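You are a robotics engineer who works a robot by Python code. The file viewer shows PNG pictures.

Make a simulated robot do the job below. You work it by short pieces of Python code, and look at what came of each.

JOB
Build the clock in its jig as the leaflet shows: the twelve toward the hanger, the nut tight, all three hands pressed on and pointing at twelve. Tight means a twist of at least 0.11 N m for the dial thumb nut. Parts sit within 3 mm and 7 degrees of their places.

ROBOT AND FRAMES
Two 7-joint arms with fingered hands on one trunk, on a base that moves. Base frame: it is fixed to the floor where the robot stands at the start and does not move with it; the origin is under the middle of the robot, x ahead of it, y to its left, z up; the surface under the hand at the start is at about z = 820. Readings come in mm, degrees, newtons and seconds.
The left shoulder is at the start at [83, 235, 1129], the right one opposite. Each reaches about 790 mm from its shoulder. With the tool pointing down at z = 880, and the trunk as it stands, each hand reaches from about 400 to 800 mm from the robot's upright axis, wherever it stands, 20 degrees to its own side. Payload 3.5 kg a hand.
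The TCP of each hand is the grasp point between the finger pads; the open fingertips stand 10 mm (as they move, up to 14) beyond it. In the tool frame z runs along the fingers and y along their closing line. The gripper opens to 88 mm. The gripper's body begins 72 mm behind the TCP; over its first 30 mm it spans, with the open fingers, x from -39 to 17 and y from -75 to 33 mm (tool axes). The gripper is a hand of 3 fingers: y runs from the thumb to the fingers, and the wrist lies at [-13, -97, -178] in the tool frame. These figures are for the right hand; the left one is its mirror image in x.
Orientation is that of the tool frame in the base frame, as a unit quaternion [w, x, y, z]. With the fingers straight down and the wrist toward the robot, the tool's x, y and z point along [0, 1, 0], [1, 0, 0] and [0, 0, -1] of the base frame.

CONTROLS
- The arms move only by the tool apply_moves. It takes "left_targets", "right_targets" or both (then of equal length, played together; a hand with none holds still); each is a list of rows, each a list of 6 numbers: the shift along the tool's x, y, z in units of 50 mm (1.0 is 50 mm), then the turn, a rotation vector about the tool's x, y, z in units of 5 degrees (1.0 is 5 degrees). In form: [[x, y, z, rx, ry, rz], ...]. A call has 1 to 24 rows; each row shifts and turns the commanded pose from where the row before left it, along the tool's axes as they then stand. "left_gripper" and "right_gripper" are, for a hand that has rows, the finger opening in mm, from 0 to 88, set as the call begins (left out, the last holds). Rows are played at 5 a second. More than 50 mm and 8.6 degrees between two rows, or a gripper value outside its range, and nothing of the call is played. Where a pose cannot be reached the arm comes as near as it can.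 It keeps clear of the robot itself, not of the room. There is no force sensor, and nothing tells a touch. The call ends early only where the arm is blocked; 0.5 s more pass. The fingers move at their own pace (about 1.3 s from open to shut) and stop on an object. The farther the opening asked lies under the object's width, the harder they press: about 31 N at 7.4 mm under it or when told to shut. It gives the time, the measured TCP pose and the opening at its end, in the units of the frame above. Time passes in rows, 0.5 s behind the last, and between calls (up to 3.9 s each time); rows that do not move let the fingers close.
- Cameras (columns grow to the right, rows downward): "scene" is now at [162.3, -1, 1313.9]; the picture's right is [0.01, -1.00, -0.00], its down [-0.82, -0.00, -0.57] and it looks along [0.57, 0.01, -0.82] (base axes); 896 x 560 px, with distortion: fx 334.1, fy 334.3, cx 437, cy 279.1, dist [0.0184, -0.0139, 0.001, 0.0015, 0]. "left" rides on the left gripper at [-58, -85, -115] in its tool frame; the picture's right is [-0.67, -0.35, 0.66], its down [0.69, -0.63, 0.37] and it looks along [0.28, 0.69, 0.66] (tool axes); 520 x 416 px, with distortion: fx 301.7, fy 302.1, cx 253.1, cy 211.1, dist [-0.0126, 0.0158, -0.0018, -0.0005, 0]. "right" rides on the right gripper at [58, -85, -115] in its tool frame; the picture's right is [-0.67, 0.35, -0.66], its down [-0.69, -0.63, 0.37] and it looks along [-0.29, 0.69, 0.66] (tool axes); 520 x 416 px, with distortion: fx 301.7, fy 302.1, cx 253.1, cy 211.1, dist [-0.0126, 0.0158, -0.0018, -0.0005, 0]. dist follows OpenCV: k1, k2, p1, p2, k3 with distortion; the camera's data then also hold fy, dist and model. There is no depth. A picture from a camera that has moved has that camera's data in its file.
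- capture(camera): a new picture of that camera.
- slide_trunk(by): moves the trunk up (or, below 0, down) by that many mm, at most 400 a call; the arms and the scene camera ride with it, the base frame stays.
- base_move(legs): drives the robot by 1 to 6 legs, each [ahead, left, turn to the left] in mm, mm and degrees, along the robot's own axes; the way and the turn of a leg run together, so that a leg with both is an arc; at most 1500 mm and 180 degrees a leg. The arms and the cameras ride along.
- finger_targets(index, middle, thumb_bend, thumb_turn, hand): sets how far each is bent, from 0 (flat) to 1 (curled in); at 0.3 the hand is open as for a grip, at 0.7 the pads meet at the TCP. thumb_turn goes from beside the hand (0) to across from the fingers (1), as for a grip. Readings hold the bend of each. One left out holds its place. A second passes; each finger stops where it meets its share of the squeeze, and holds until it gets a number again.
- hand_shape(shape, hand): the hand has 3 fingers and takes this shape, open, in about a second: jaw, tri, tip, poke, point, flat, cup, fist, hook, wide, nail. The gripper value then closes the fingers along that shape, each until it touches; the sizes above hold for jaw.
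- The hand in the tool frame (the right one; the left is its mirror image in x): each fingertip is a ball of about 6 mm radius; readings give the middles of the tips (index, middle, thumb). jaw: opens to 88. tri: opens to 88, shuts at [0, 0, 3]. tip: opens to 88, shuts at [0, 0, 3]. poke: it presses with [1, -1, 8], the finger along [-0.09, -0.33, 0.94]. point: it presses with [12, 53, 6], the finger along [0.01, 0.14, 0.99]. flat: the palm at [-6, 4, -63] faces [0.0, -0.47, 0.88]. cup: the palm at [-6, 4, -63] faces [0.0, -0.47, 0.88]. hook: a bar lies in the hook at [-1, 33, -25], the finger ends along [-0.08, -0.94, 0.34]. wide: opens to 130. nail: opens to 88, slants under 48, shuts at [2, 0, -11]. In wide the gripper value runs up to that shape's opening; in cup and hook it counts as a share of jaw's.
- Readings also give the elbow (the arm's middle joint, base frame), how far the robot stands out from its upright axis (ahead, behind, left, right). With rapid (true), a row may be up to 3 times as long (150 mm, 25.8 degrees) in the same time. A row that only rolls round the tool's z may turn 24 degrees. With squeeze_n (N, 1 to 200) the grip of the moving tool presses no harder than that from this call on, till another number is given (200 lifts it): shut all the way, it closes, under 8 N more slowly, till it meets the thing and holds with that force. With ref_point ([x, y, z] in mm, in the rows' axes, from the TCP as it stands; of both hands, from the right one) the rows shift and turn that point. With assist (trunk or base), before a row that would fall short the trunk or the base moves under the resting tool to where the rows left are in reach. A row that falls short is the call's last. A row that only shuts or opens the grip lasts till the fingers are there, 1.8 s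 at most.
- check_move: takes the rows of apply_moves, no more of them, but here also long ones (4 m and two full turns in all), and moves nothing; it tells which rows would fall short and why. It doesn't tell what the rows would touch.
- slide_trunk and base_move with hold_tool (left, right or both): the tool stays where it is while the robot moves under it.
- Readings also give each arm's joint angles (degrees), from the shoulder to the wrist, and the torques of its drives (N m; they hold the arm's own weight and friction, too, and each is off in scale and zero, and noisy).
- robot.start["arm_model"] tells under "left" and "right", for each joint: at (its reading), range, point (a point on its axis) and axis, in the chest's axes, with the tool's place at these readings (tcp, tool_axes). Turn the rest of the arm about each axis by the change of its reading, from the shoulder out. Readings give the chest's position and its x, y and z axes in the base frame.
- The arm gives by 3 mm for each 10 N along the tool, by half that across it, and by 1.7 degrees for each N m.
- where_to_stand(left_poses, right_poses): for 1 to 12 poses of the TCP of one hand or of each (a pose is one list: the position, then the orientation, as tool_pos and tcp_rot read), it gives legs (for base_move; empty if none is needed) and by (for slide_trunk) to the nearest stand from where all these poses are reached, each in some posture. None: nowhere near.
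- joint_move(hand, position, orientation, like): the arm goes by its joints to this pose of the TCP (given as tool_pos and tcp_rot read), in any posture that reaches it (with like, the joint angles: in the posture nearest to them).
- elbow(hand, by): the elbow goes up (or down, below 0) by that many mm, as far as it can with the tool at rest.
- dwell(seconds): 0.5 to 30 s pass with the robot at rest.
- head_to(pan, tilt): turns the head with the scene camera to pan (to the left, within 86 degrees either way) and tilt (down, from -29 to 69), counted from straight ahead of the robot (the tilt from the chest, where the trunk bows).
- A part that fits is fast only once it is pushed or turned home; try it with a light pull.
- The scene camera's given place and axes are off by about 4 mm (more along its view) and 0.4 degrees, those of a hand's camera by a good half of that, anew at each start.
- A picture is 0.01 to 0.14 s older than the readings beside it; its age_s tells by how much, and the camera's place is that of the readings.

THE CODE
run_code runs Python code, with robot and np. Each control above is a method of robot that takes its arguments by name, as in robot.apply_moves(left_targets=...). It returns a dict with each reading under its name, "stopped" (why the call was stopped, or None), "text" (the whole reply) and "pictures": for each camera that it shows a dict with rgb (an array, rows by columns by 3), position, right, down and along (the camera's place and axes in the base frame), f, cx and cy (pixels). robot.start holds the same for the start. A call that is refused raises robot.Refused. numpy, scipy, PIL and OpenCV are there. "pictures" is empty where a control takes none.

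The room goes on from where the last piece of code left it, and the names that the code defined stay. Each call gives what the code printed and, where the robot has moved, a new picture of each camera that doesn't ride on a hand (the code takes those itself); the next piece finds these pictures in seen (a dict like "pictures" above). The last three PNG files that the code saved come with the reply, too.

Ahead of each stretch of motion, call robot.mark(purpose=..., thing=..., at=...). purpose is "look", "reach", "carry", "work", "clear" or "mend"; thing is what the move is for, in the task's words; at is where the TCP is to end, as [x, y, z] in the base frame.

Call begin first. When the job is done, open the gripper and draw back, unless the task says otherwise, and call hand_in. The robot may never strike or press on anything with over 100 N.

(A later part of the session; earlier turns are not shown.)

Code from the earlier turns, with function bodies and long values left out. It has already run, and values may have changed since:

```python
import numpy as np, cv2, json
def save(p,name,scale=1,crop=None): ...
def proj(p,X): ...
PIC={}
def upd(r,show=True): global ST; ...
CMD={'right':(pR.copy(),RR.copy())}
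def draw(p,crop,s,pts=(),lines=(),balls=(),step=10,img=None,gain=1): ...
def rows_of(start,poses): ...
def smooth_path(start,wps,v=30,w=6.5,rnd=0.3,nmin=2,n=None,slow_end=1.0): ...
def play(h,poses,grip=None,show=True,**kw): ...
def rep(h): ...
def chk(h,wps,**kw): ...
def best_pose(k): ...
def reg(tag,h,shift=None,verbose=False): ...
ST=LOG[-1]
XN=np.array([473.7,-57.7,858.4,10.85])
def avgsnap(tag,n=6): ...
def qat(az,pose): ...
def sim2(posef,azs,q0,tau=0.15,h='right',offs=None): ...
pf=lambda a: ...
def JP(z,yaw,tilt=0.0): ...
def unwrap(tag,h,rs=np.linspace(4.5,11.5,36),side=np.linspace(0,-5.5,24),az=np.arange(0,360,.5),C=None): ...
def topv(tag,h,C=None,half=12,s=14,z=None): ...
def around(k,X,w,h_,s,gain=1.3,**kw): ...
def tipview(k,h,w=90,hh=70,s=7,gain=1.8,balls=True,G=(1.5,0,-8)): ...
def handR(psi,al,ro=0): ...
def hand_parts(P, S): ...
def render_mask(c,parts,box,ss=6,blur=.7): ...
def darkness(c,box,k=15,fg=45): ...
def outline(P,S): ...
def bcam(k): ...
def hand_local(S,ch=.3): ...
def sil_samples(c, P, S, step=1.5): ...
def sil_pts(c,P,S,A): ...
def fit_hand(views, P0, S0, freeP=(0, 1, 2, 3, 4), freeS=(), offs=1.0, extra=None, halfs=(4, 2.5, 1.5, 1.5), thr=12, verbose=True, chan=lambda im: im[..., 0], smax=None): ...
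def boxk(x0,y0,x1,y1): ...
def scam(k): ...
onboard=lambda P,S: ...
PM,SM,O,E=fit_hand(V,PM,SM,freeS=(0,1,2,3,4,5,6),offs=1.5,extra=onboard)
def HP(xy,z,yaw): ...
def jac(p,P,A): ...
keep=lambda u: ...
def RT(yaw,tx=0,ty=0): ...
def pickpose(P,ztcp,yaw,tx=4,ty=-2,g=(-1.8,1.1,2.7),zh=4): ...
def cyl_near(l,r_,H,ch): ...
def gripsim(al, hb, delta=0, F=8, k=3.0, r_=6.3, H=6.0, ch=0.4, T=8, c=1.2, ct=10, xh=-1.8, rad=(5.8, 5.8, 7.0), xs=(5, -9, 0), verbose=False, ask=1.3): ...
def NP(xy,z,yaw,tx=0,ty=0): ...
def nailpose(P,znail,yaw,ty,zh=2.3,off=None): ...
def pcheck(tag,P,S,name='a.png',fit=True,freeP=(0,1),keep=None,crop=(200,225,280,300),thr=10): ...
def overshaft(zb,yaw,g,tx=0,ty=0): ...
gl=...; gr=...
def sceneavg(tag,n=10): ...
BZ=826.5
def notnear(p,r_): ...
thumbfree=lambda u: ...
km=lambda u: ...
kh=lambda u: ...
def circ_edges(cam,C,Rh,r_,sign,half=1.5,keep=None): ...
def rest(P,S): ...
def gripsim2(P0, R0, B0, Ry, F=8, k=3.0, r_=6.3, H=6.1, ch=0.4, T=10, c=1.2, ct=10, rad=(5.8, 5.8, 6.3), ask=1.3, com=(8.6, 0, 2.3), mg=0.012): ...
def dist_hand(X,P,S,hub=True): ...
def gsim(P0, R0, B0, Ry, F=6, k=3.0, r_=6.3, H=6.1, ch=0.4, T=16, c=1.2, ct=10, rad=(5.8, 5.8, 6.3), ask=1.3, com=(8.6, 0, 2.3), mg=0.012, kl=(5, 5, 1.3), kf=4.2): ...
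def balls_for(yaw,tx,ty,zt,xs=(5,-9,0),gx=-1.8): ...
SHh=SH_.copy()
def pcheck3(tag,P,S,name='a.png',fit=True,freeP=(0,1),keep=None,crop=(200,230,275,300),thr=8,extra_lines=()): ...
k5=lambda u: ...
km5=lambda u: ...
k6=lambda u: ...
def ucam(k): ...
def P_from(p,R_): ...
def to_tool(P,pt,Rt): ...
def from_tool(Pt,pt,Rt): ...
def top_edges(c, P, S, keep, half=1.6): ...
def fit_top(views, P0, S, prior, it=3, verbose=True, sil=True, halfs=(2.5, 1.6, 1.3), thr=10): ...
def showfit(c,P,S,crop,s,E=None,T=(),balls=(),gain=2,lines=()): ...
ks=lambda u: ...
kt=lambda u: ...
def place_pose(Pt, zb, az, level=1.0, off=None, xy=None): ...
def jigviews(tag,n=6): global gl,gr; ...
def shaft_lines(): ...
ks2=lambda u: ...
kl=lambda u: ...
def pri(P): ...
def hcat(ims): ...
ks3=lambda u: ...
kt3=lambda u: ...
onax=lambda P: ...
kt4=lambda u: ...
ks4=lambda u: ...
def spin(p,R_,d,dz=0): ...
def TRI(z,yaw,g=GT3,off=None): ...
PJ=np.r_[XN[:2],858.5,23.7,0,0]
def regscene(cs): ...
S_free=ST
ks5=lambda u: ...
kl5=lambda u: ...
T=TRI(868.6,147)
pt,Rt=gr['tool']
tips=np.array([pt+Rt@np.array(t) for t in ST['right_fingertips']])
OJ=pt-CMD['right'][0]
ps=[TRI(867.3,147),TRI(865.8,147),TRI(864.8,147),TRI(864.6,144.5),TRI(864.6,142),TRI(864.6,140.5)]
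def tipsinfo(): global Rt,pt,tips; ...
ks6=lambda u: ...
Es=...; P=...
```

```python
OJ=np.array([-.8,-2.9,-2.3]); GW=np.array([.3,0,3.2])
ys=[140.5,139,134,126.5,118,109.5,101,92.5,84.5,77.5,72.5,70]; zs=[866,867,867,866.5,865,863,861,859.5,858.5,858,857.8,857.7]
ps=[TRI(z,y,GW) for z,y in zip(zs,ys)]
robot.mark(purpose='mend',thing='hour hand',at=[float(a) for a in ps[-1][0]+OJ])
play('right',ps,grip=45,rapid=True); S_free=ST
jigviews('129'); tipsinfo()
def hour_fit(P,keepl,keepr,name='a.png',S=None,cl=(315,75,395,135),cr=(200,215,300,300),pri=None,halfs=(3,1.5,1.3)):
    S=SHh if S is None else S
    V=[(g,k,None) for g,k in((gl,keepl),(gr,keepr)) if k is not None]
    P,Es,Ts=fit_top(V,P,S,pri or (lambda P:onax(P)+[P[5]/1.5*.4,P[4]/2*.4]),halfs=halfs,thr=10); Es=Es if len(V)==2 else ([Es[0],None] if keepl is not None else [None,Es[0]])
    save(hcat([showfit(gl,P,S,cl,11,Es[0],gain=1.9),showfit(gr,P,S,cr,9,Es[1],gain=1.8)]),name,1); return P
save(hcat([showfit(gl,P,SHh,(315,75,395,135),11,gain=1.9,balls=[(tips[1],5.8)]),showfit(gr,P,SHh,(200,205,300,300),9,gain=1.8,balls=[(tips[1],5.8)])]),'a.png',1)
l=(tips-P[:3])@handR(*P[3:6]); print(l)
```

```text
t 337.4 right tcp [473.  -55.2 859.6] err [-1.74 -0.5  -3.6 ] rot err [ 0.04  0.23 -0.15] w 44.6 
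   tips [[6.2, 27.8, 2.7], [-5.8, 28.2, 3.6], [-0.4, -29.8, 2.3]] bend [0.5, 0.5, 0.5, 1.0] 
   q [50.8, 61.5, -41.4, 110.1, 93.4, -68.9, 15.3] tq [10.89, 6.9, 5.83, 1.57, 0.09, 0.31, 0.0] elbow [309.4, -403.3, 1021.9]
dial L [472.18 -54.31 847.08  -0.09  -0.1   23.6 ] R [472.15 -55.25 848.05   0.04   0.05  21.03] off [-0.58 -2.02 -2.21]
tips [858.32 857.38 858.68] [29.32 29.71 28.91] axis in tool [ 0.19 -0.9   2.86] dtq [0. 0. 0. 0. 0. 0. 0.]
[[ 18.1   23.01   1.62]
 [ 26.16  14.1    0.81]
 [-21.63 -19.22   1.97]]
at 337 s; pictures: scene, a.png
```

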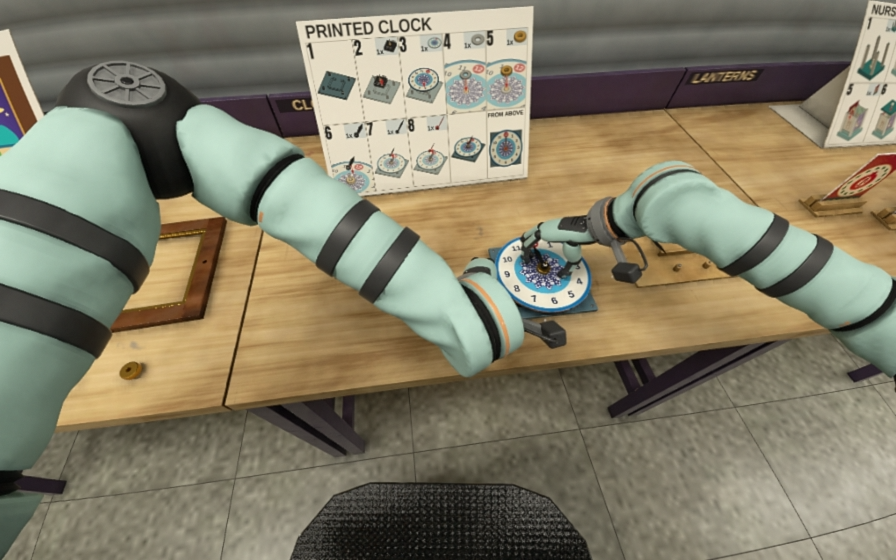

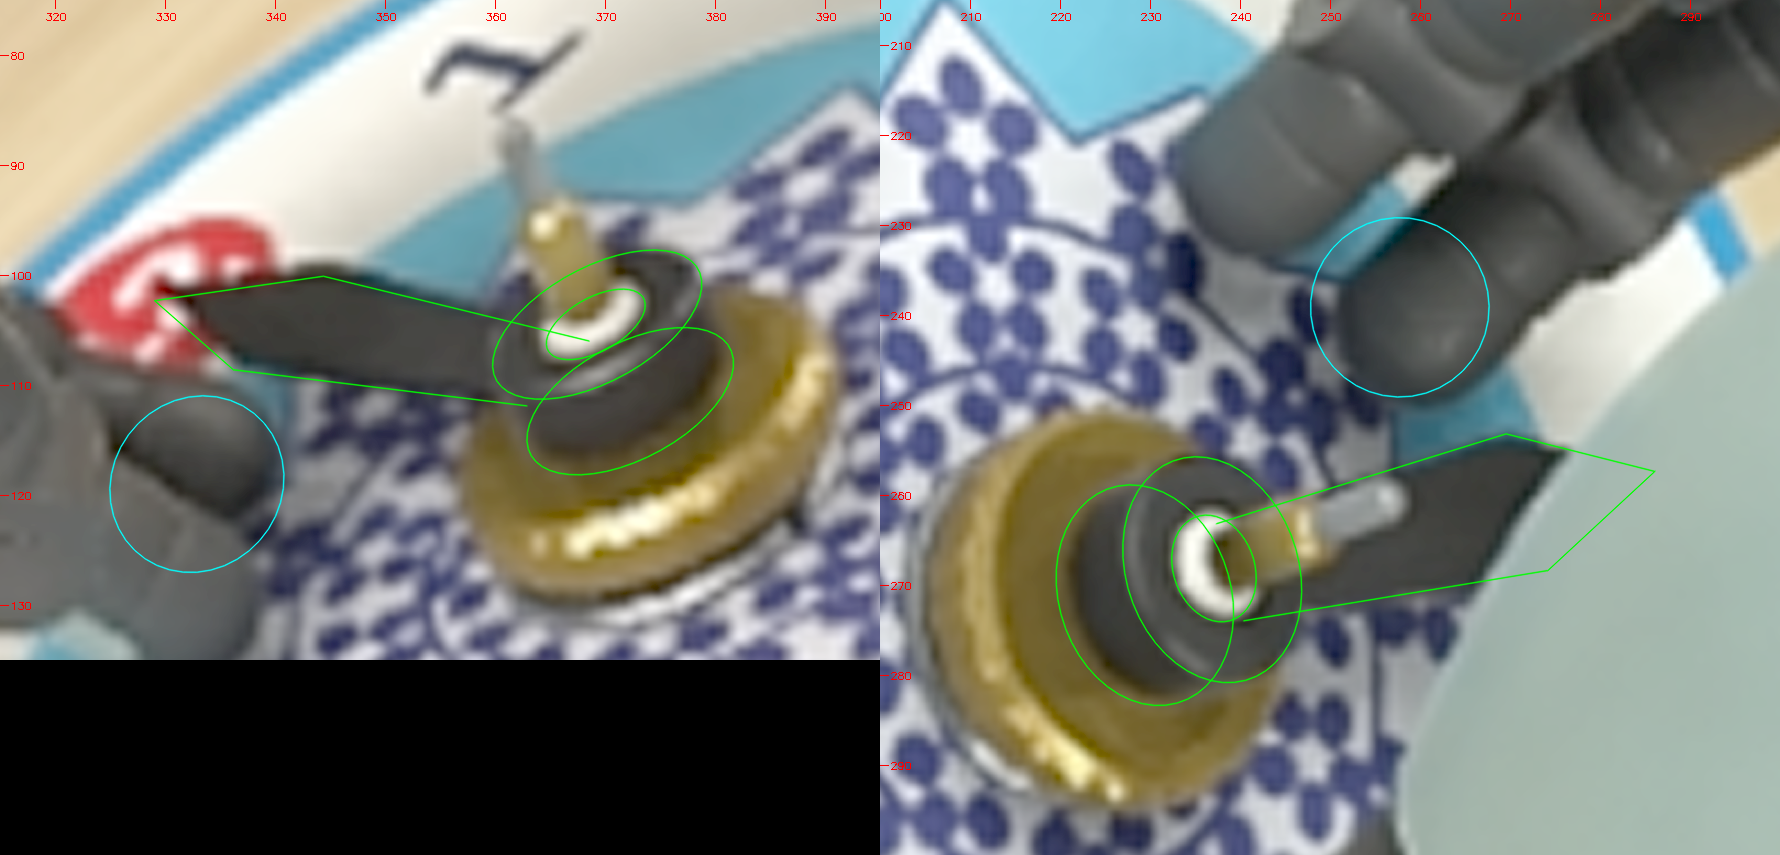

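```python
kl7=lambda u:((u[:,1]<105)&(u[:,0]<360))|((u[:,0]>362)&(u[:,1]>109))|((u[:,0]>373))|((u[:,0]<336)&(u[:,1]<107))|((u[:,0]>338)&(u[:,0]<357)&(u[:,1]>106))
kr7=lambda u:((u[:,0]<235)&(u[:,1]>258))|((u[:,0]>258)&(u[:,0]<272)&(u[:,1]<258))|((u[:,0]>246)&(u[:,0]<263)&(u[:,1]>268))
P[2]=857.6
P=hour_fit(P,kl7,kr7); Pl=fit_top([(gl,kl7,None)],P,SHh,lambda P:onax(P)+[P[5]/1.5*.4,P[4]/2*.4],halfs=(2,1.3))[0]
print((tips-P[:3])@handR(*P[3:6]))
```

```text
P [473.62 -57.42 857.49  29.34   0.06  -0.05] dr [0. 0.] sd [0.12 0.08 0.11 0.23 0.26 1.  ] n 107 mad 0.19
P [473.71 -57.38 857.41  28.7   -0.5   -0.07] dr [0. 0.] sd [0.31 0.1  0.24 0.31 0.35 1.05] n 66 mad 0.15
[[ 17.83  23.19   0.83]
 [ 25.96  14.35  -0.13]
 [-21.52 -19.39   1.2 ]]
at 337 s; pictures: a.png
```

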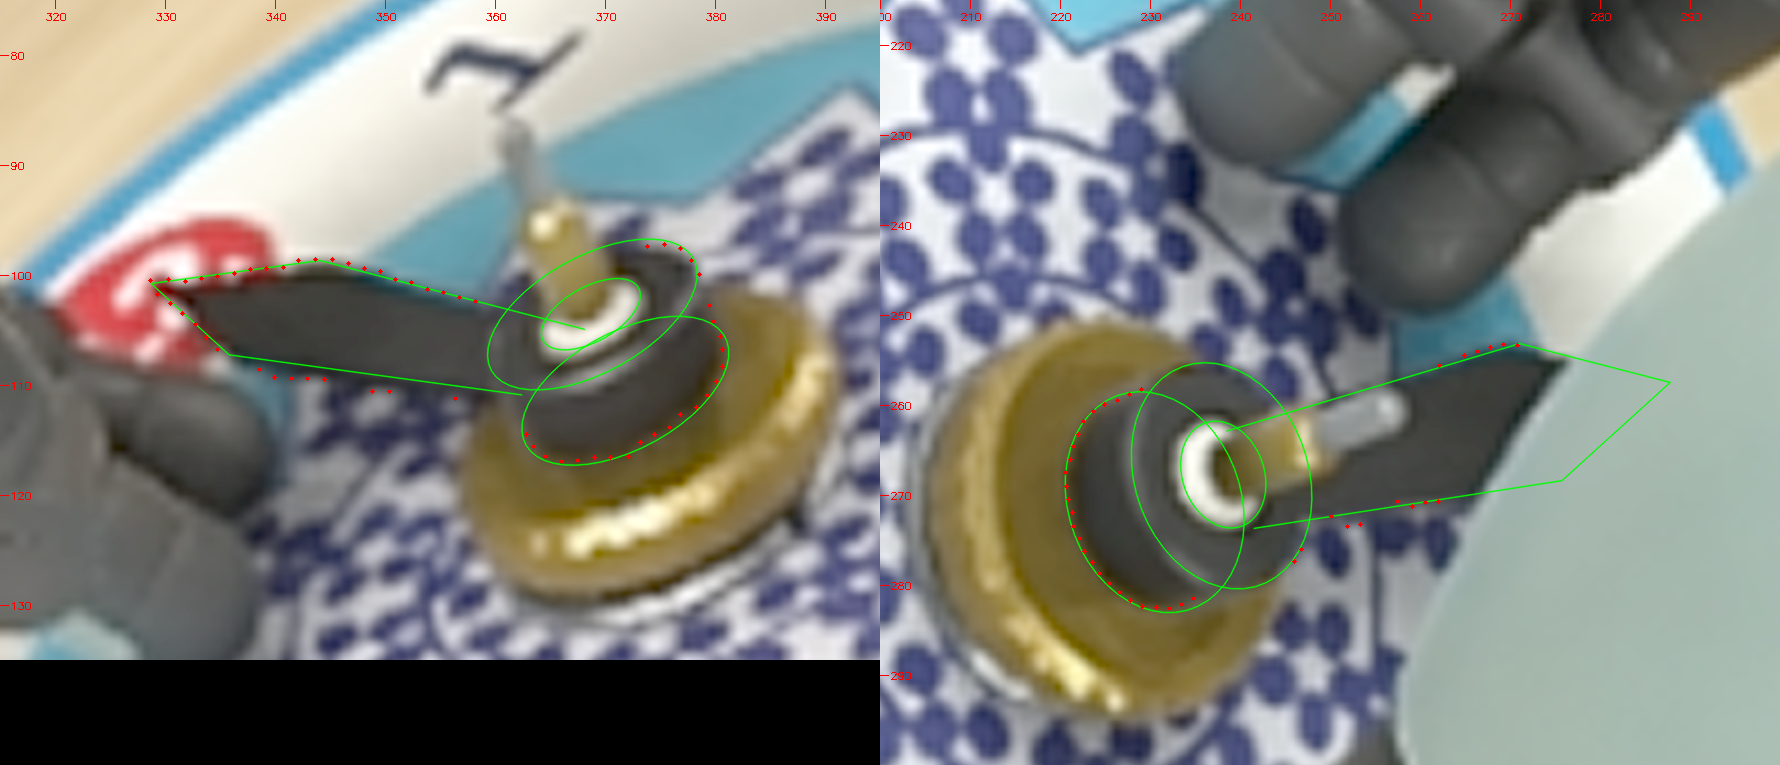

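```python
OJ=np.array([-.7,-2.4,-2.2]); P_hour=P.copy()
ps=[TRI(858.1,y,GW) for y in(67,64,61.5,59.8,58.8)]
robot.mark(purpose='work',thing='hour hand',at=[float(a) for a in ps[-1][0]+OJ])
play('right',ps)
jigviews('130'); tipsinfo()
kl8=lambda u:((u[:,1]<104)&(u[:,0]<360))|((u[:,0]>362)&(u[:,1]>109))|((u[:,0]>373))|((u[:,0]>346)&(u[:,0]<357)&(u[:,1]>104))
kr8=lambda u:((u[:,0]<235)&(u[:,1]>258))|((u[:,0]>248)&(u[:,0]<268)&(u[:,1]>258))
P[3]=27.5; P=hour_fit(P,kl8,kr8,halfs=(3.5,2,1.5,1.3)); print((tips-P[:3])@handR(*P[3:6]))
```

```text
t 339.4 right tcp [473.4 -57.5 861.4] err [-1.22 -2.25 -2.1 ] rot err [ 0.11 -0.03  0.24] w 44.1 
   tips [[6.2, 27.8, 2.7], [-7.4, 28.9, 3.4], [-0.4, -29.8, 2.3]] bend [0.5, 0.49, 0.5, 1.0] 
   q [50.0, 62.2, -42.0, 114.1, 83.5, -69.5, 32.1] tq [10.56, 7.37, 5.52, 0.85, -0.24, 0.0, 0.01] elbow [306.3, -407.4, 1022.6]
dial L [472.9  -54.57 847.04  -0.05  -0.06  22.61] R [472.78 -56.23 848.3    0.07  -0.03  22.87] off [-1.29 -2.19 -2.46]
tips [858.42 857.71 858.67] [28.44 29.65 29.91] axis in tool [-0.32  0.11  2.78] dtq [-0.33  0.47 -0.31 -0.72 -0.33 -0.31  0.01]
P [473.65 -57.38 857.37  27.3   -0.4    0.2 ] dr [0. 0.] sd [0.14 0.08 0.14 0.27 0.3  1.07] n 92 mad 0.11
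[[ 20.01  20.06   1.12]
 [ 28.14   9.1    0.51]
 [-25.41 -15.98   1.18]]
at 339 s; pictures: scene, a.png
```

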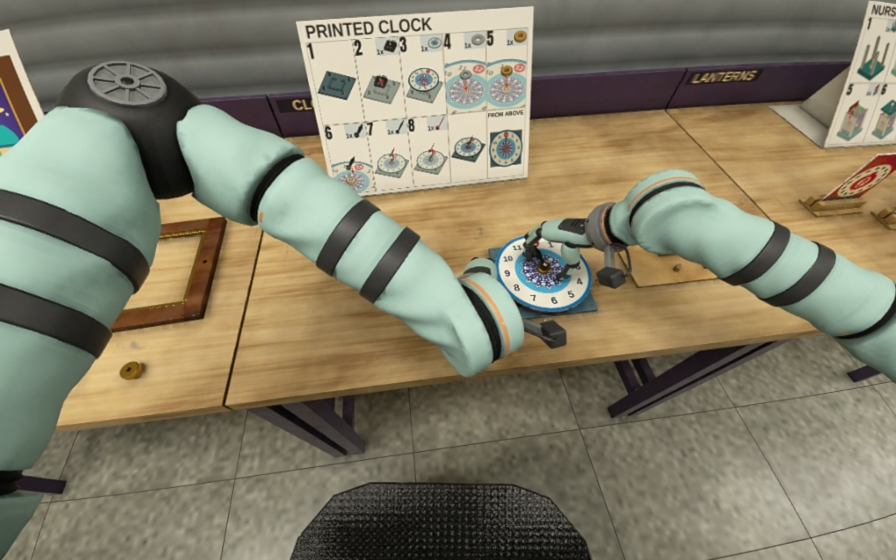

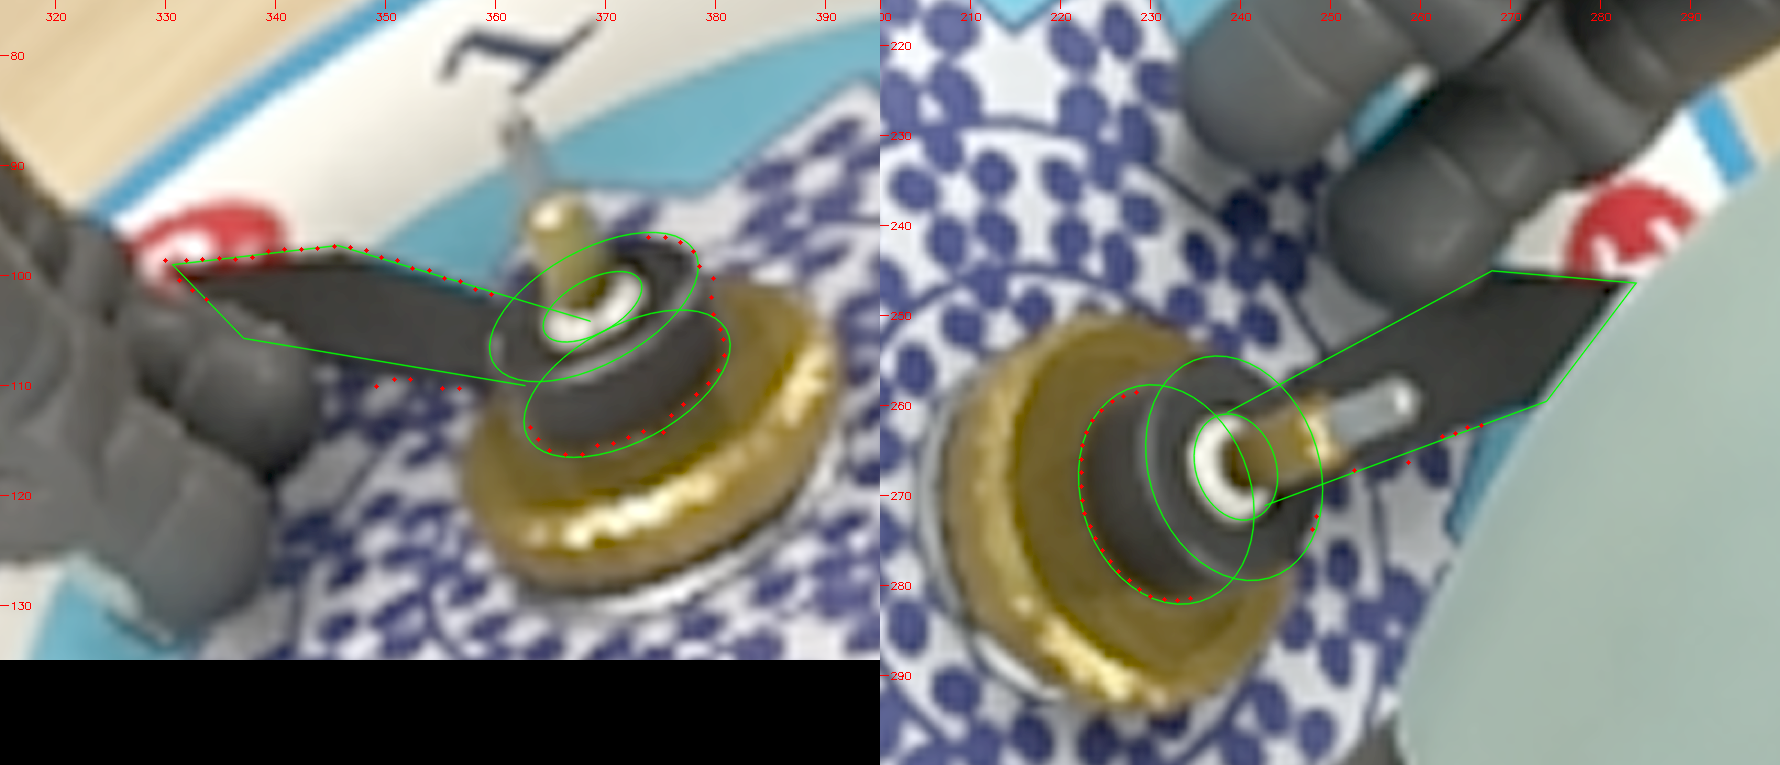

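```python
ps=[TRI(858.1,y,GW) for y in(57.5,56.3,55.6)]
play('right',ps)
jigviews('131'); tipsinfo()
P[3]=25.5; P=hour_fit(P,kl8,kr8,halfs=(3.5,2,1.5,1.3)); print((tips-P[:3])@handR(*P[3:6]))
```

```text
t 340.5 right tcp [472.6 -56.1 859.5] err [-2.01 -0.84 -4.  ] rot err [0.03 0.11 0.07] w 44.6 
   tips [[6.2, 27.8, 2.7], [-7.4, 28.5, 3.4], [-0.4, -29.8, 2.3]] bend [0.5, 0.49, 0.5, 1.0] 
   q [50.2, 61.9, -42.5, 115.1, 80.9, -70.9, 37.8] tq [10.81, 7.64, 5.93, 0.27, -0.49, -0.29, 0.01] elbow [307.4, -404.6, 1022.4]
dial L [472.03 -56.15 848.32   0.67   0.23  22.67] R [472.65 -55.98 848.18   0.8    0.34  22.59] off [-1.77 -1.29 -3.81]
tips [856.79 856.15 857.58] [29.05 29.45 29.51] axis in tool [-1.2  -0.3   2.86] dtq [-0.08  0.74  0.1  -1.3  -0.58 -0.6   0.01]
P [473.71 -57.61 857.29  26.56  -0.66   0.03] dr [0. 0.] sd [0.15 0.08 0.15 0.29 0.28 1.1 ] n 94 mad 0.18
[[ 20.91  20.31  -0.27]
 [ 28.17   8.78  -0.82]
 [-26.12 -13.59   0.  ]]
at 340 s; pictures: scene, a.png
```

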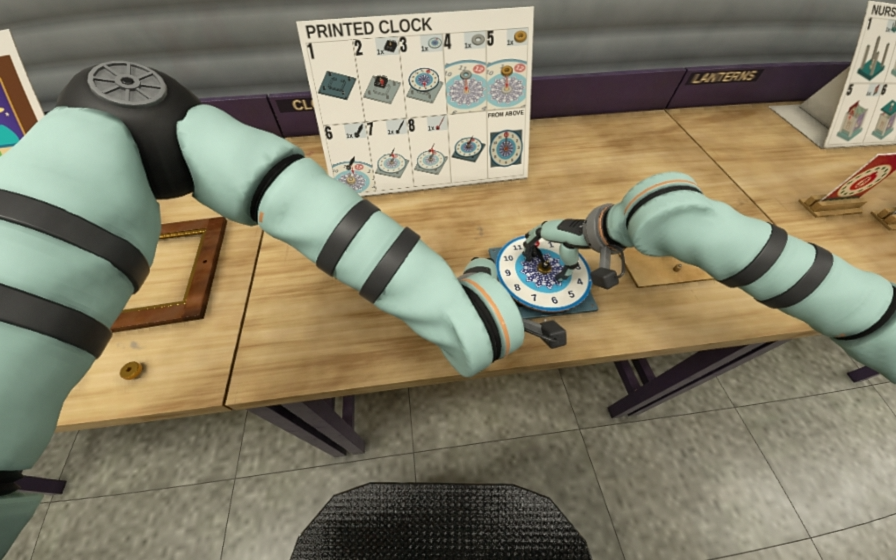

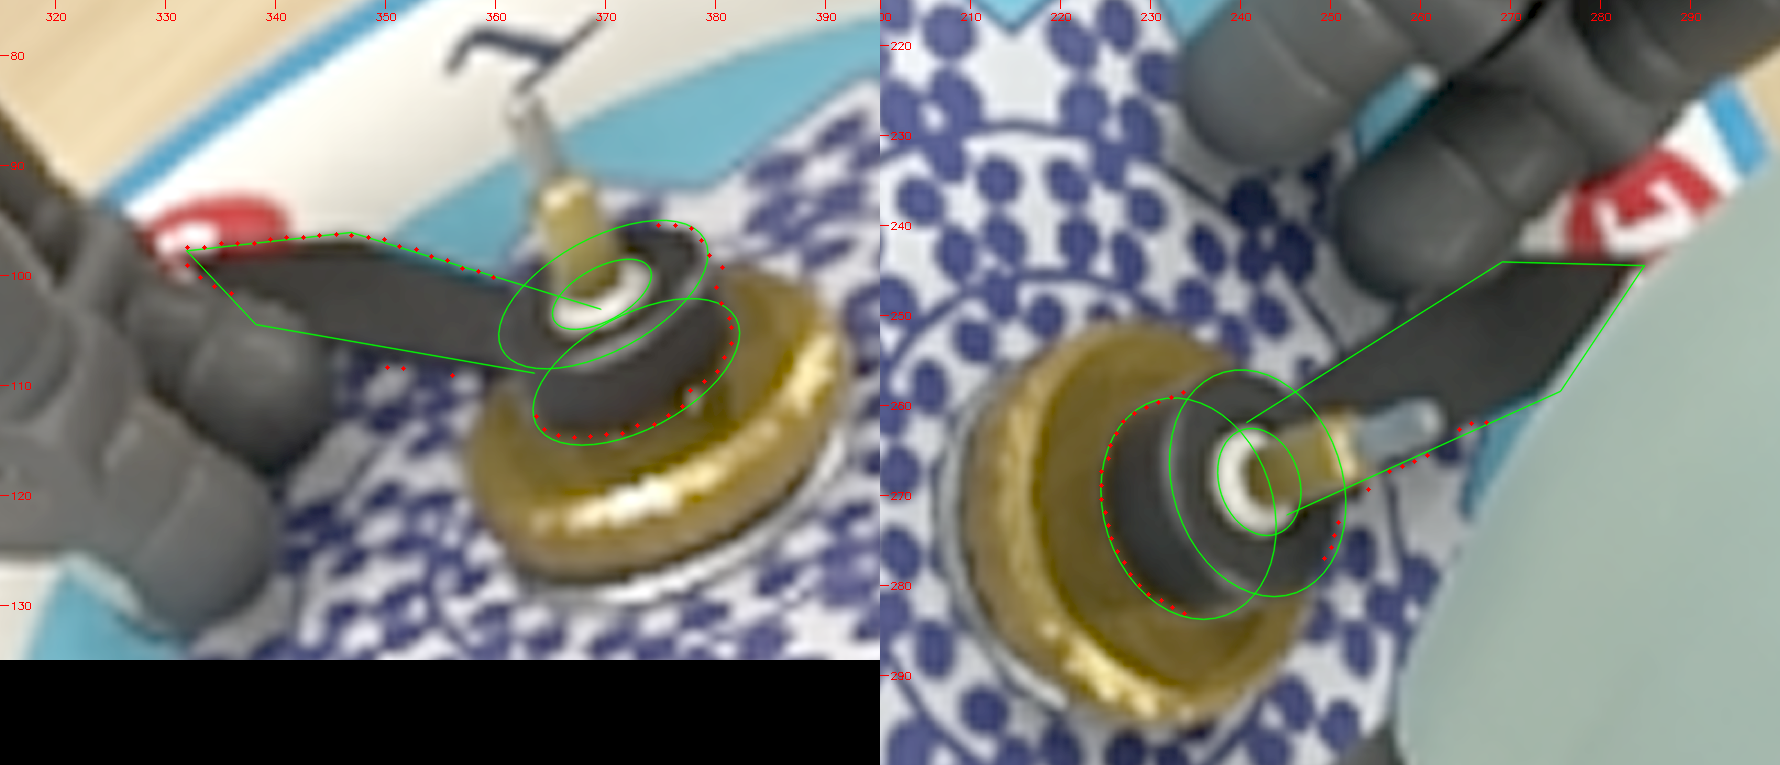

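```python
robot.mark(purpose='clear',thing='hour hand',at=[float(a) for a in TRI(858.1,65,GW)[0]+OJ])
play('right',[TRI(858.3,y,GW) for y in(58,62,65)])
jigviews('132',10); tipsinfo()
P[3]=27.5; P=hour_fit(P,kl7,lambda u:kr8(u)|((u[:,0]>263)&(u[:,0]<274)&(u[:,1]<255)),halfs=(3.5,2,1.5,1.3)); print((tips-P[:3])@handR(*P[3:6]))
for t in('129','132'):
    g=reg(t,'left'); g['avg']=PIC[t+'_l']['avg']; print(t,g['D']); fit_top([(g,kl7,None)],P,SHh,lambda P:onax(P)+[P[5]/.3*.4,P[4]/.2*.4,(P[2]-857.5)/.2*.4],halfs=(3,2,1.3))
```

```text
t 341.5 right tcp [471.3 -56.4 862.3] err [-3.33 -1.18 -1.4 ] rot err [0.14 0.09 0.04] w 44.1 
   tips [[6.2, 27.8, 2.7], [-7.8, 28.2, 2.6], [-0.4, -29.8, 2.3]] bend [0.5, 0.51, 0.5, 1.0] 
   q [50.6, 62.3, -42.0, 112.1, 88.8, -68.4, 22.7] tq [10.97, 7.42, 5.87, 1.37, -0.05, 0.17, 0.06] elbow [309.4, -404.1, 1021.5]
dial L [471.89 -55.87 847.91  -0.1   -0.1   22.68] R [471.63 -55.63 848.41   0.17   0.06  22.92] off [-1.   -2.41 -2.68]
tips [858.32 858.43 858.71] [28.34 29.14 29.94] axis in tool [0.04 0.14 2.53] dtq [ 0.08  0.52  0.04 -0.2  -0.14 -0.14  0.06]
P [473.68 -57.41 857.42  28.09   0.15   0.14] dr [0. 0.] sd [0.13 0.08 0.13 0.24 0.28 1.04] n 99 mad 0.18
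[[ 18.27  21.55   0.8 ]
 [ 27.04  10.63   0.91]
 [-23.66 -18.49   1.4 ]]
129 [472.19 -54.31 847.08  -0.09  -0.1   23.61]
P [473.66 -57.37 857.42  28.88  -0.16   0.  ] dr [0. 0.] sd [0.23 0.09 0.16 0.27 0.23 0.29] n 67 mad 0.17
132 [471.89 -55.87 847.91  -0.1   -0.1   22.68]
P [473.68 -57.33 857.46  27.72  -0.09   0.03] dr [0. 0.] sd [0.22 0.09 0.15 0.28 0.2  0.3 ] n 64 mad 0.14
at 342 s; pictures: scene, a.png
```

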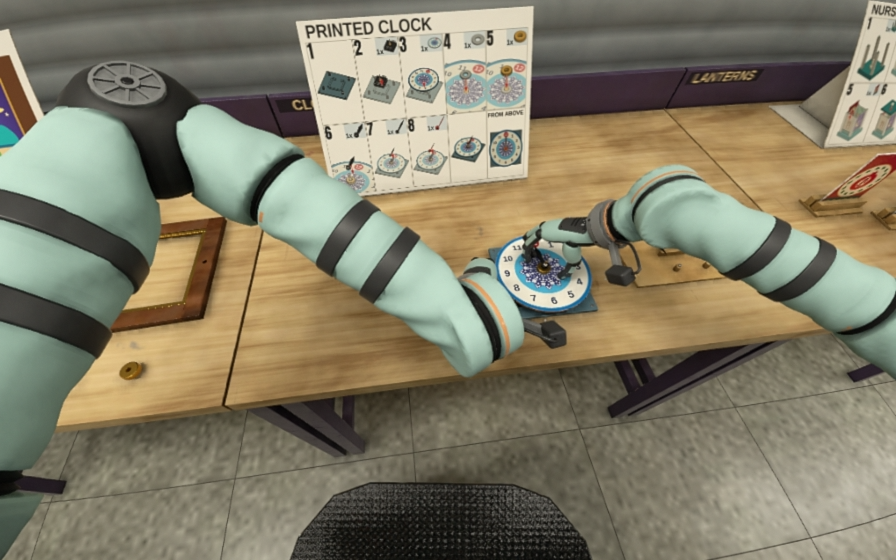

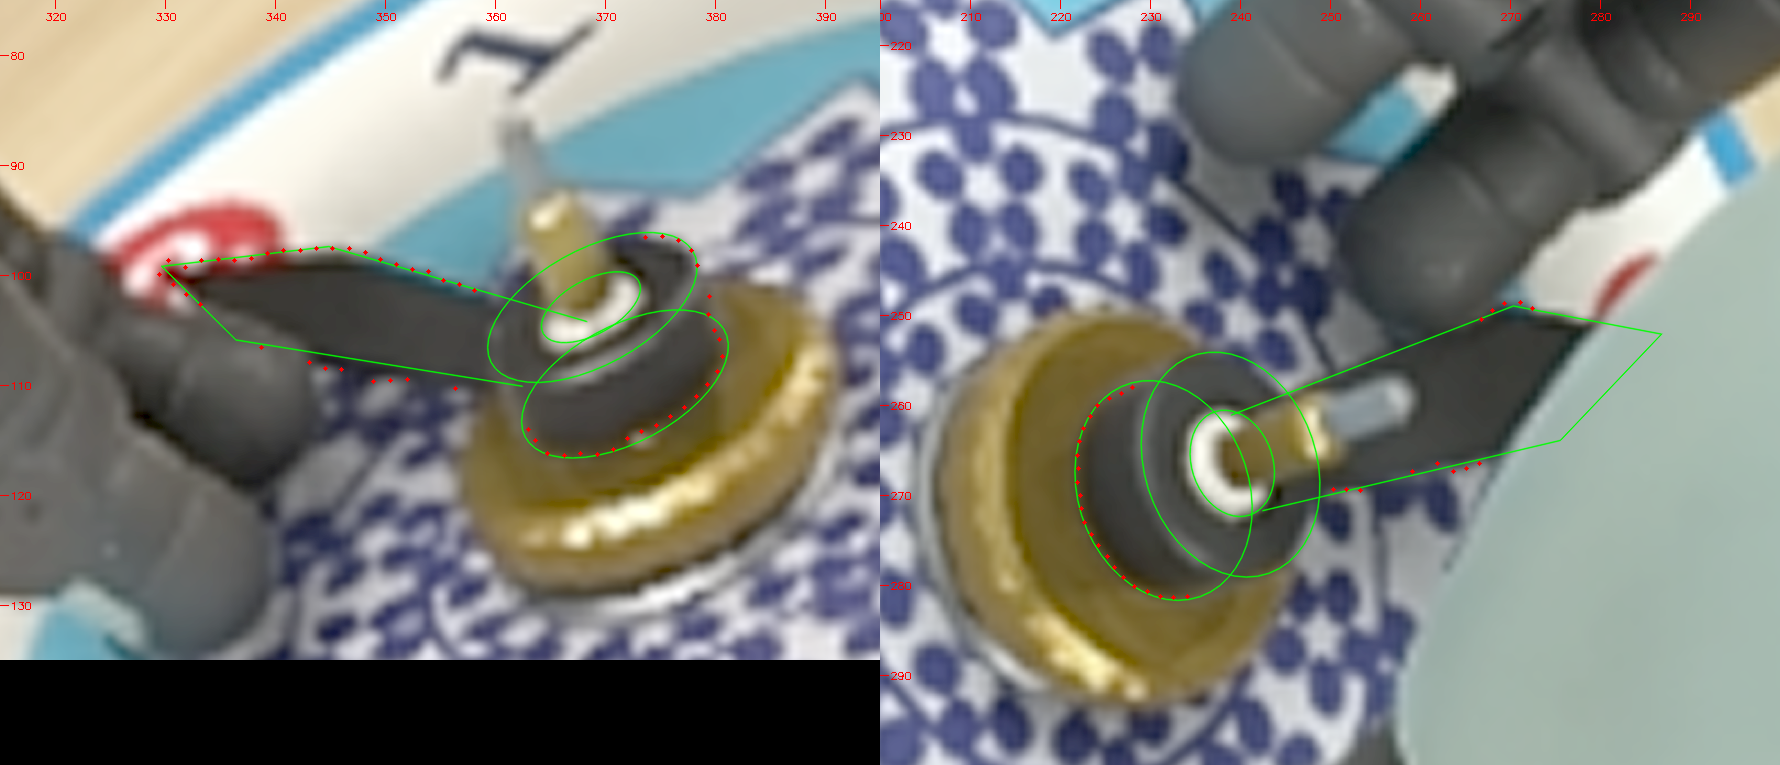

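```python
P_hour=P.copy(); OFFB=np.array([-2.3,-1.7,-2.0])
PM=np.array([631.3,-238.6,827.9,-160,12.3,0.]); SP=13.0
def bladepose(P,dz,s=SP,lean=12,off=None,g=(2.2,-1.2,-3.3)):
    # nails' lowest middle point dz above the blade's underside at distance s from the hub's centre
    C=P[:3]+handR(*P[3:6])[:,0]*s+[0,0,dz]; R_=RT(P[3]+90,0,-lean); return (C-R_@np.array(g)-(OFFB if off is None else off),R_)
Th=bladepose(PM,35); p0,R0=CMD['right']
W=[(p0+[0,0,34],RT(65)),(np.array([545,-140,903.]),RT(10)),(Th[0]+[-10,12,14],RT(-62,0,-10)),Th]
ps=[(p0+[0,0,3],RT(66))]+smooth_path((p0+[0,0,3],RT(66)),W,v=40,w=9.5,rnd=.45,n=21)
rows=np.array(rows_of(CMD['right'],ps)); print('max step',np.linalg.norm(rows[:,:3],axis=1).max()*50,np.linalg.norm(rows[:,3:],axis=1).max()*5,[np.round(p[0]).tolist() for p in ps[:7]])
chk('right',W+[bladepose(PM,-1.5)])
robot.mark(purpose='reach',thing='minute hand',at=[float(a) for a in bladepose(PM,-1.5)[0]+OFFB])
play('right',ps,grip=60,rapid=True)
r=robot.hand_shape(shape='nail',hand='right'); upd(r,False); rep('right')
avgsnap('133',8); c=bcam('133_r'); cs=sceneavg('133'); m=proj(c,PM[:3]).astype(int)
g=reg('133','left'); g['avg']=PIC['133_l']['avg']; print(g['D']); Ph=fit_top([(g,None if False else (lambda u:u[:,0]>0),None)],P_hour,SHh,lambda P:onax(P)+[P[5]/.3*.4,P[4]/.2*.4,(P[2]-857.5)/.2*.4],halfs=(2,1.3))[0]
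save(hcat([showfit(c,PM,SM,(m[0]-25,m[1]-30,m[0]+95,m[1]+60),8),showfit(g,Ph,SHh,(305,70,400,135),9,gain=1.4)]),'a.png',1)
```

```text
max step 21.16125278056612 7.439291046069473 [[475.0, -55.0, 867.0], [475.0, -55.0, 876.0], [477.0, -58.0, 897.0], [487.0, -70.0, 899.0], [496.0, -81.0, 899.0], [506.0, -93.0, 900.0], [515.0, -104.0, 901.0]]
29 rows; every row is in reach
right fingertips at the last pose, as now bent (base frame): [[633.0, -269.0, 822.0], [619.0, -274.0, 825.0], [607.0, -217.0, 824.0]]
t 347.0 right tcp [ 616.8 -242.9  861.5] err [-2.61  0.44 -3.4 ] rot err [-0.13  0.22  0.05] w 57.5 
   tips [[6.6, 36.1, 3.3], [-6.5, 35.9, 2.5], [1.1, -37.2, 1.2]] bend [0.43, 0.43, 0.45, 0.99] 
   q [75.1, 50.8, -61.6, 62.7, 101.5, -138.1, 156.2] tq [15.54, 6.66, 4.6, 0.35, -0.25, -0.28, 0.07] elbow [368.1, -311.9, 1071.5]
t 347.9 right tcp [ 616.9 -242.9  861.5] err [-2.51  0.44 -3.4 ] rot err [-0.11  0.11  0.05] w 83.5 
   tips [[0.2, 48.8, 1.7], [-8.1, -2.9, -38.2], [0.1, -49.0, 1.6]] bend [0.3, 0.92, 0.33, 0.97] 
   q [75.1, 50.7, -61.6, 62.7, 101.5, -138.1, 156.2] tq [15.15, 6.49, 4.75, 0.47, -0.29, -0.26, 0.03] elbow [368.1, -311.9, 1071.5]
[471.84 -55.84 847.94  -0.13  -0.08  22.64]
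P [473.75 -57.38 857.49  28.22  -0.11   0.01] dr [0. 0.] sd [0.23 0.09 0.15 0.25 0.21 0.29] n 73 mad 0.2
at 348 s; pictures: scene, a.png
```

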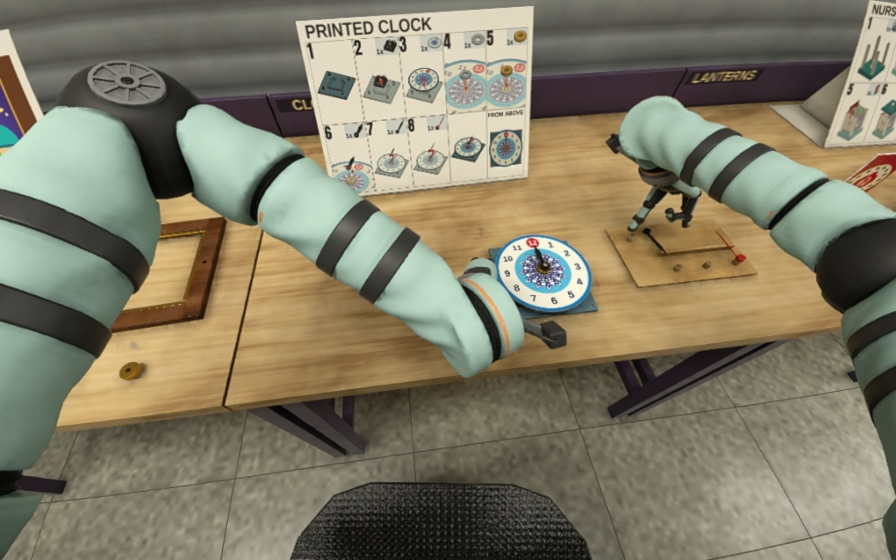

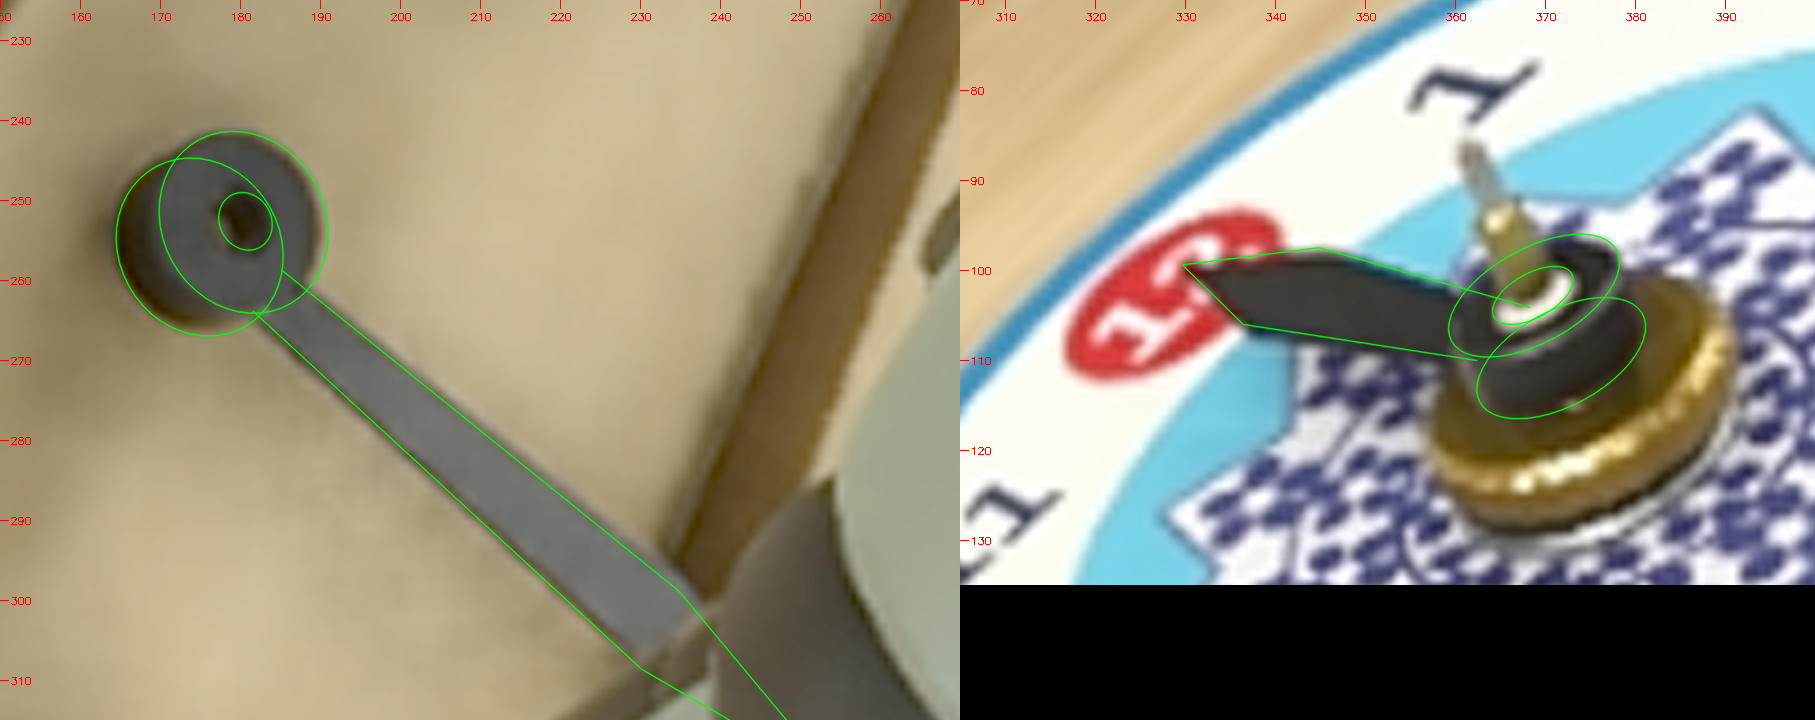

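```python
csm=dict(cs); csm['cx']+=4.02; csm['cy']-=1.2
kfree=lambda u:u[:,1]<303-(u[:,0]-232).clip(0)*.9
PM,_,O,E=fit_hand([(c,kfree),(csm,None)],PM,SM,freeP=(0,1,2,3,4),offs=1.,extra=lambda P,S:[(P[2]-6*np.sin(np.radians(P[4]))-BZ)/.3*.4],halfs=(3,2,1.5,1.5))
PM,_,_,E=fit_hand([(c,kfree)],PM,SM,freeP=(0,1,3),offs=0,halfs=(2,1.5))
pt,Rt=best_pose('133_r'); OFFB=pt-CMD['right'][0]; print(OFFB)
OFFB=np.array([-2.4,-.3,-2.7])
Tg=bladepose(PM,-3.3); print('tcp',Tg[0]+OFFB); p0=CMD['right'][0]; d=Tg[0]-p0
robot.mark(purpose='reach',thing='minute hand',at=[float(a) for a in Tg[0]+OFFB])
ps=[(p0+d*f,Tg[1]) for f in(.02,.06,.13,.24,.4,.58,.74,.86,.94,.985,1)]
play('right',ps,grip=11); S_free=ST
def bcheck(tag,P,keep,name='a.png',freeP=(0,1,3),crop=(185,225,285,305),fit=True):
    avgsnap(tag,6); c=bcam(tag+'_r'); pt,Rt=best_pose(tag+'_r'); tl=[pt+Rt@np.array(t) for t in ST['right_fingertips']]; tl=[tl[0],tl[2]]; E=[None]
    if fit: P,_,_,E=fit_hand([(c,keep)],P,SM,freeP=freeP,offs=0,thr=8,halfs=(3,2,1.5,1.5))
    Rh=handR(*P[3:6]); print('off',pt-CMD['right'][0],'tcp',pt,'balls in hub frame',np.round([Rh.T@(t-P[:3]) for t in tl],1).tolist(),'nail mid',Rh.T@(pt+Rt@np.array([2.2,-1.2,-3.3])-P[:3]))
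    save(hcat([showfit(c,P,SM,crop,9,E[0],balls=[(tl[0],5.8),(tl[1],6.2)]),draw(c,crop,9,gain=2,img=c['avg'])]),name,1); return P
P1=bcheck('134',PM,lambda u:(u[:,0]<228)&(u[:,1]<266)|(u[:,0]>250)&(u[:,0]<262))
```

```text
P [ 631.48 -237.75  827.88 -159.07   12.51    0.  ] S [ 6.31  6.17  1.93 44.69  3.46 64.43  1.24  2.  ] O [ 0.74 -0.81  0.54  0.21] 
  sd [0.83 0.59 0.31 0.45 0.7 ] n [117, 44] mad 0.1
P [ 631.66 -238.42  827.88 -159.     12.51    0.  ] S [ 6.31  6.17  1.93 44.69  3.46 64.43  1.24  2.  ] O [0. 0.] 
  sd [0.05 0.05 0.13] n [119] mad 0.13
[-2.45 -0.28 -3.01]
tcp [ 617.59 -245.1   824.62]
t 350.4 right tcp [ 617.3 -244.7  825.6] err [-2.69  0.1  -1.72] rot err [-0.16  0.23 -0.02] w 10.5 
   tips [[3.4, 11.0, -9.8], [-8.3, -2.8, -39.4], [2.5, -12.7, -10.8]] bend [0.73, 0.93, 0.5, 1.0] 
   q [72.0, 48.3, -61.4, 59.6, 93.8, -130.6, 150.5] tq [14.92, 6.55, 4.52, 0.8, -0.31, -0.25, 0.01] elbow [368.4, -308.1, 1052.8]
P [ 630.68 -237.34  827.88 -158.66   12.51    0.  ] S [ 6.31  6.17  1.93 44.69  3.46 64.43  1.24  2.  ] O [0. 0.] 
  sd [0.05 0.07 0.22] n [51] mad 0.1
off [-2.67  0.17 -1.61] tcp [ 617.32 -244.64  825.71] balls in hub frame [[11.0, 13.0, 4.4], [11.7, -10.8, 5.4]] nail mid [12.07  0.75 -2.08]
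at 350 s; pictures: scene, a.png
```

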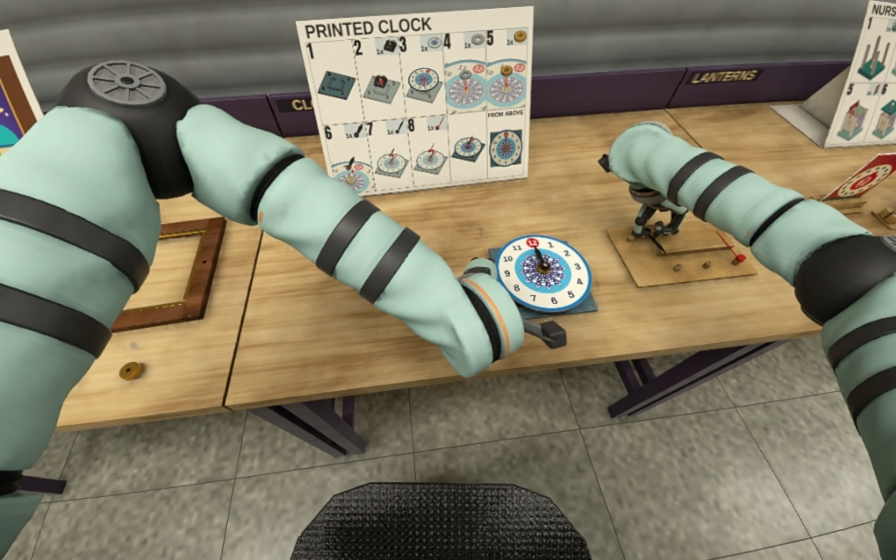

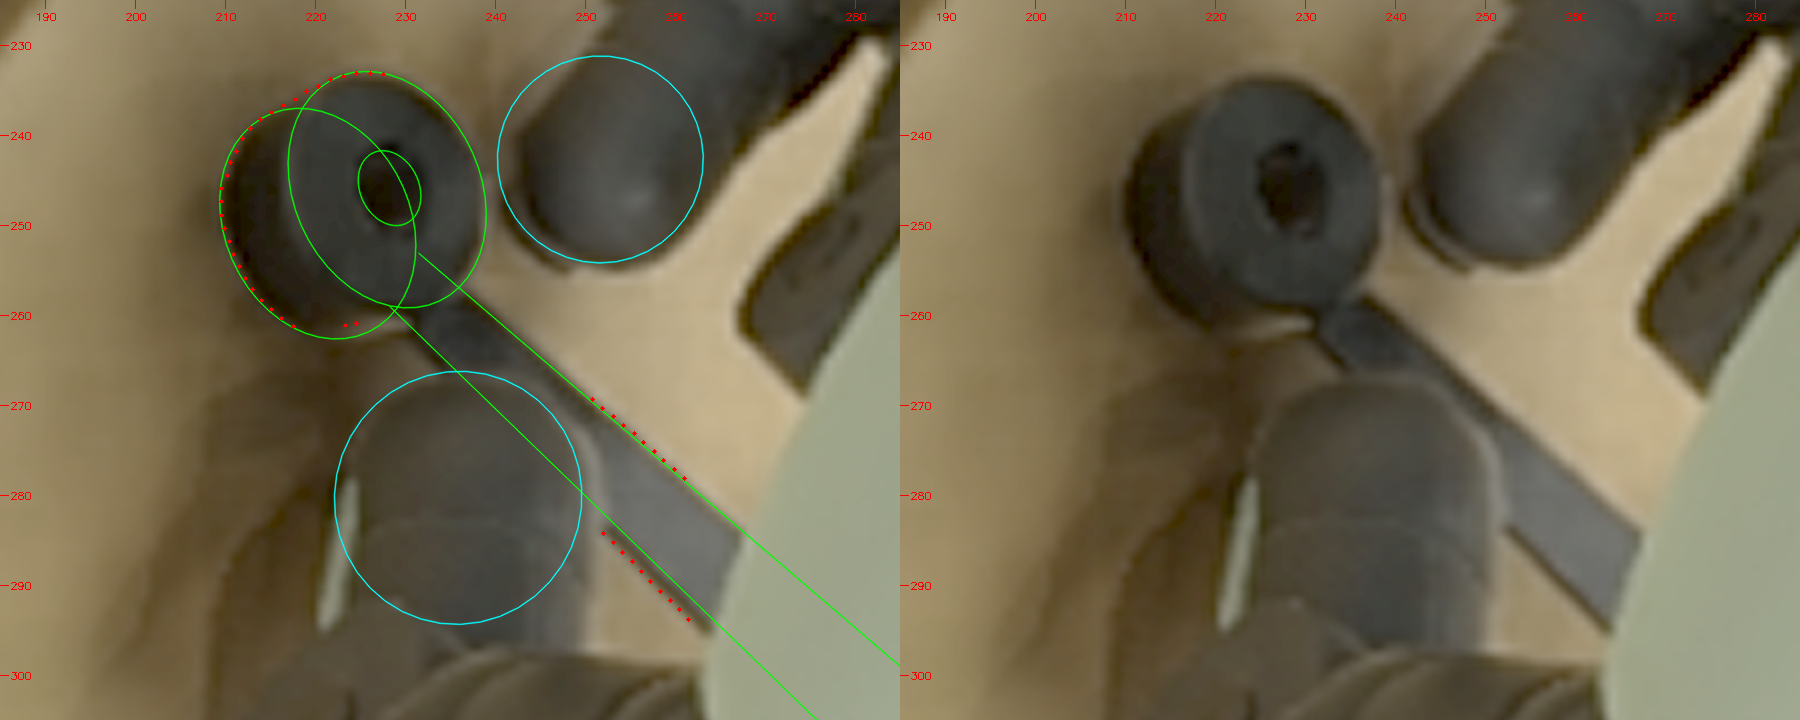

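```python
PM=P1.copy(); Rm=handR(*PM[3:6]); p0,R0=CMD['right']; sh=Rm[:,0]*1.5-Rm[:,1]*.8; sh[2]=0
play('right',[(p0+sh*f+[0,0,-z],R0) for f,z in((.7,1.6),(1,3.2),(1,4.4),(1,4.8))])
print(np.array(ST['right_joint torques'])-S_free['right_joint torques'])
P1=bcheck('135',PM,lambda u:(u[:,0]<228)&(u[:,1]<262)|(u[:,0]>254)&(u[:,0]<264))
```

```text
t 351.7 right tcp [ 616.4 -246.4  821.2] err [-1.94 -1.81 -1.32] rot err [-0.05  0.25 -0.14] w 11.2 
   tips [[2.2, 10.2, -10.4], [-8.3, -2.8, -39.4], [2.8, -10.9, -11.7]] bend [0.73, 0.93, 0.5, 1.0] 
   q [71.7, 48.2, -61.4, 59.8, 93.5, -130.3, 150.6] tq [11.95, 5.16, 3.69, 0.83, 0.44, 0.39, -0.1] elbow [367.7, -308.6, 1049.6]
[-2.97 -1.39 -0.83  0.03  0.75  0.64 -0.11]
P [ 630.71 -238.01  827.88 -158.62   12.51    0.  ] S [ 6.31  6.17  1.93 44.69  3.46 64.43  1.24  2.  ] O [0. 0.] 
  sd [0.06 0.08 0.26] n [43] mad 0.2
off [-2.51 -1.19 -0.35] tcp [ 615.83 -245.78  822.17] balls in hub frame [[13.0, 12.1, 1.2], [12.2, -9.0, 2.5]] nail mid [12.86  0.64 -5.88]
at 352 s; pictures: scene, a.png
```

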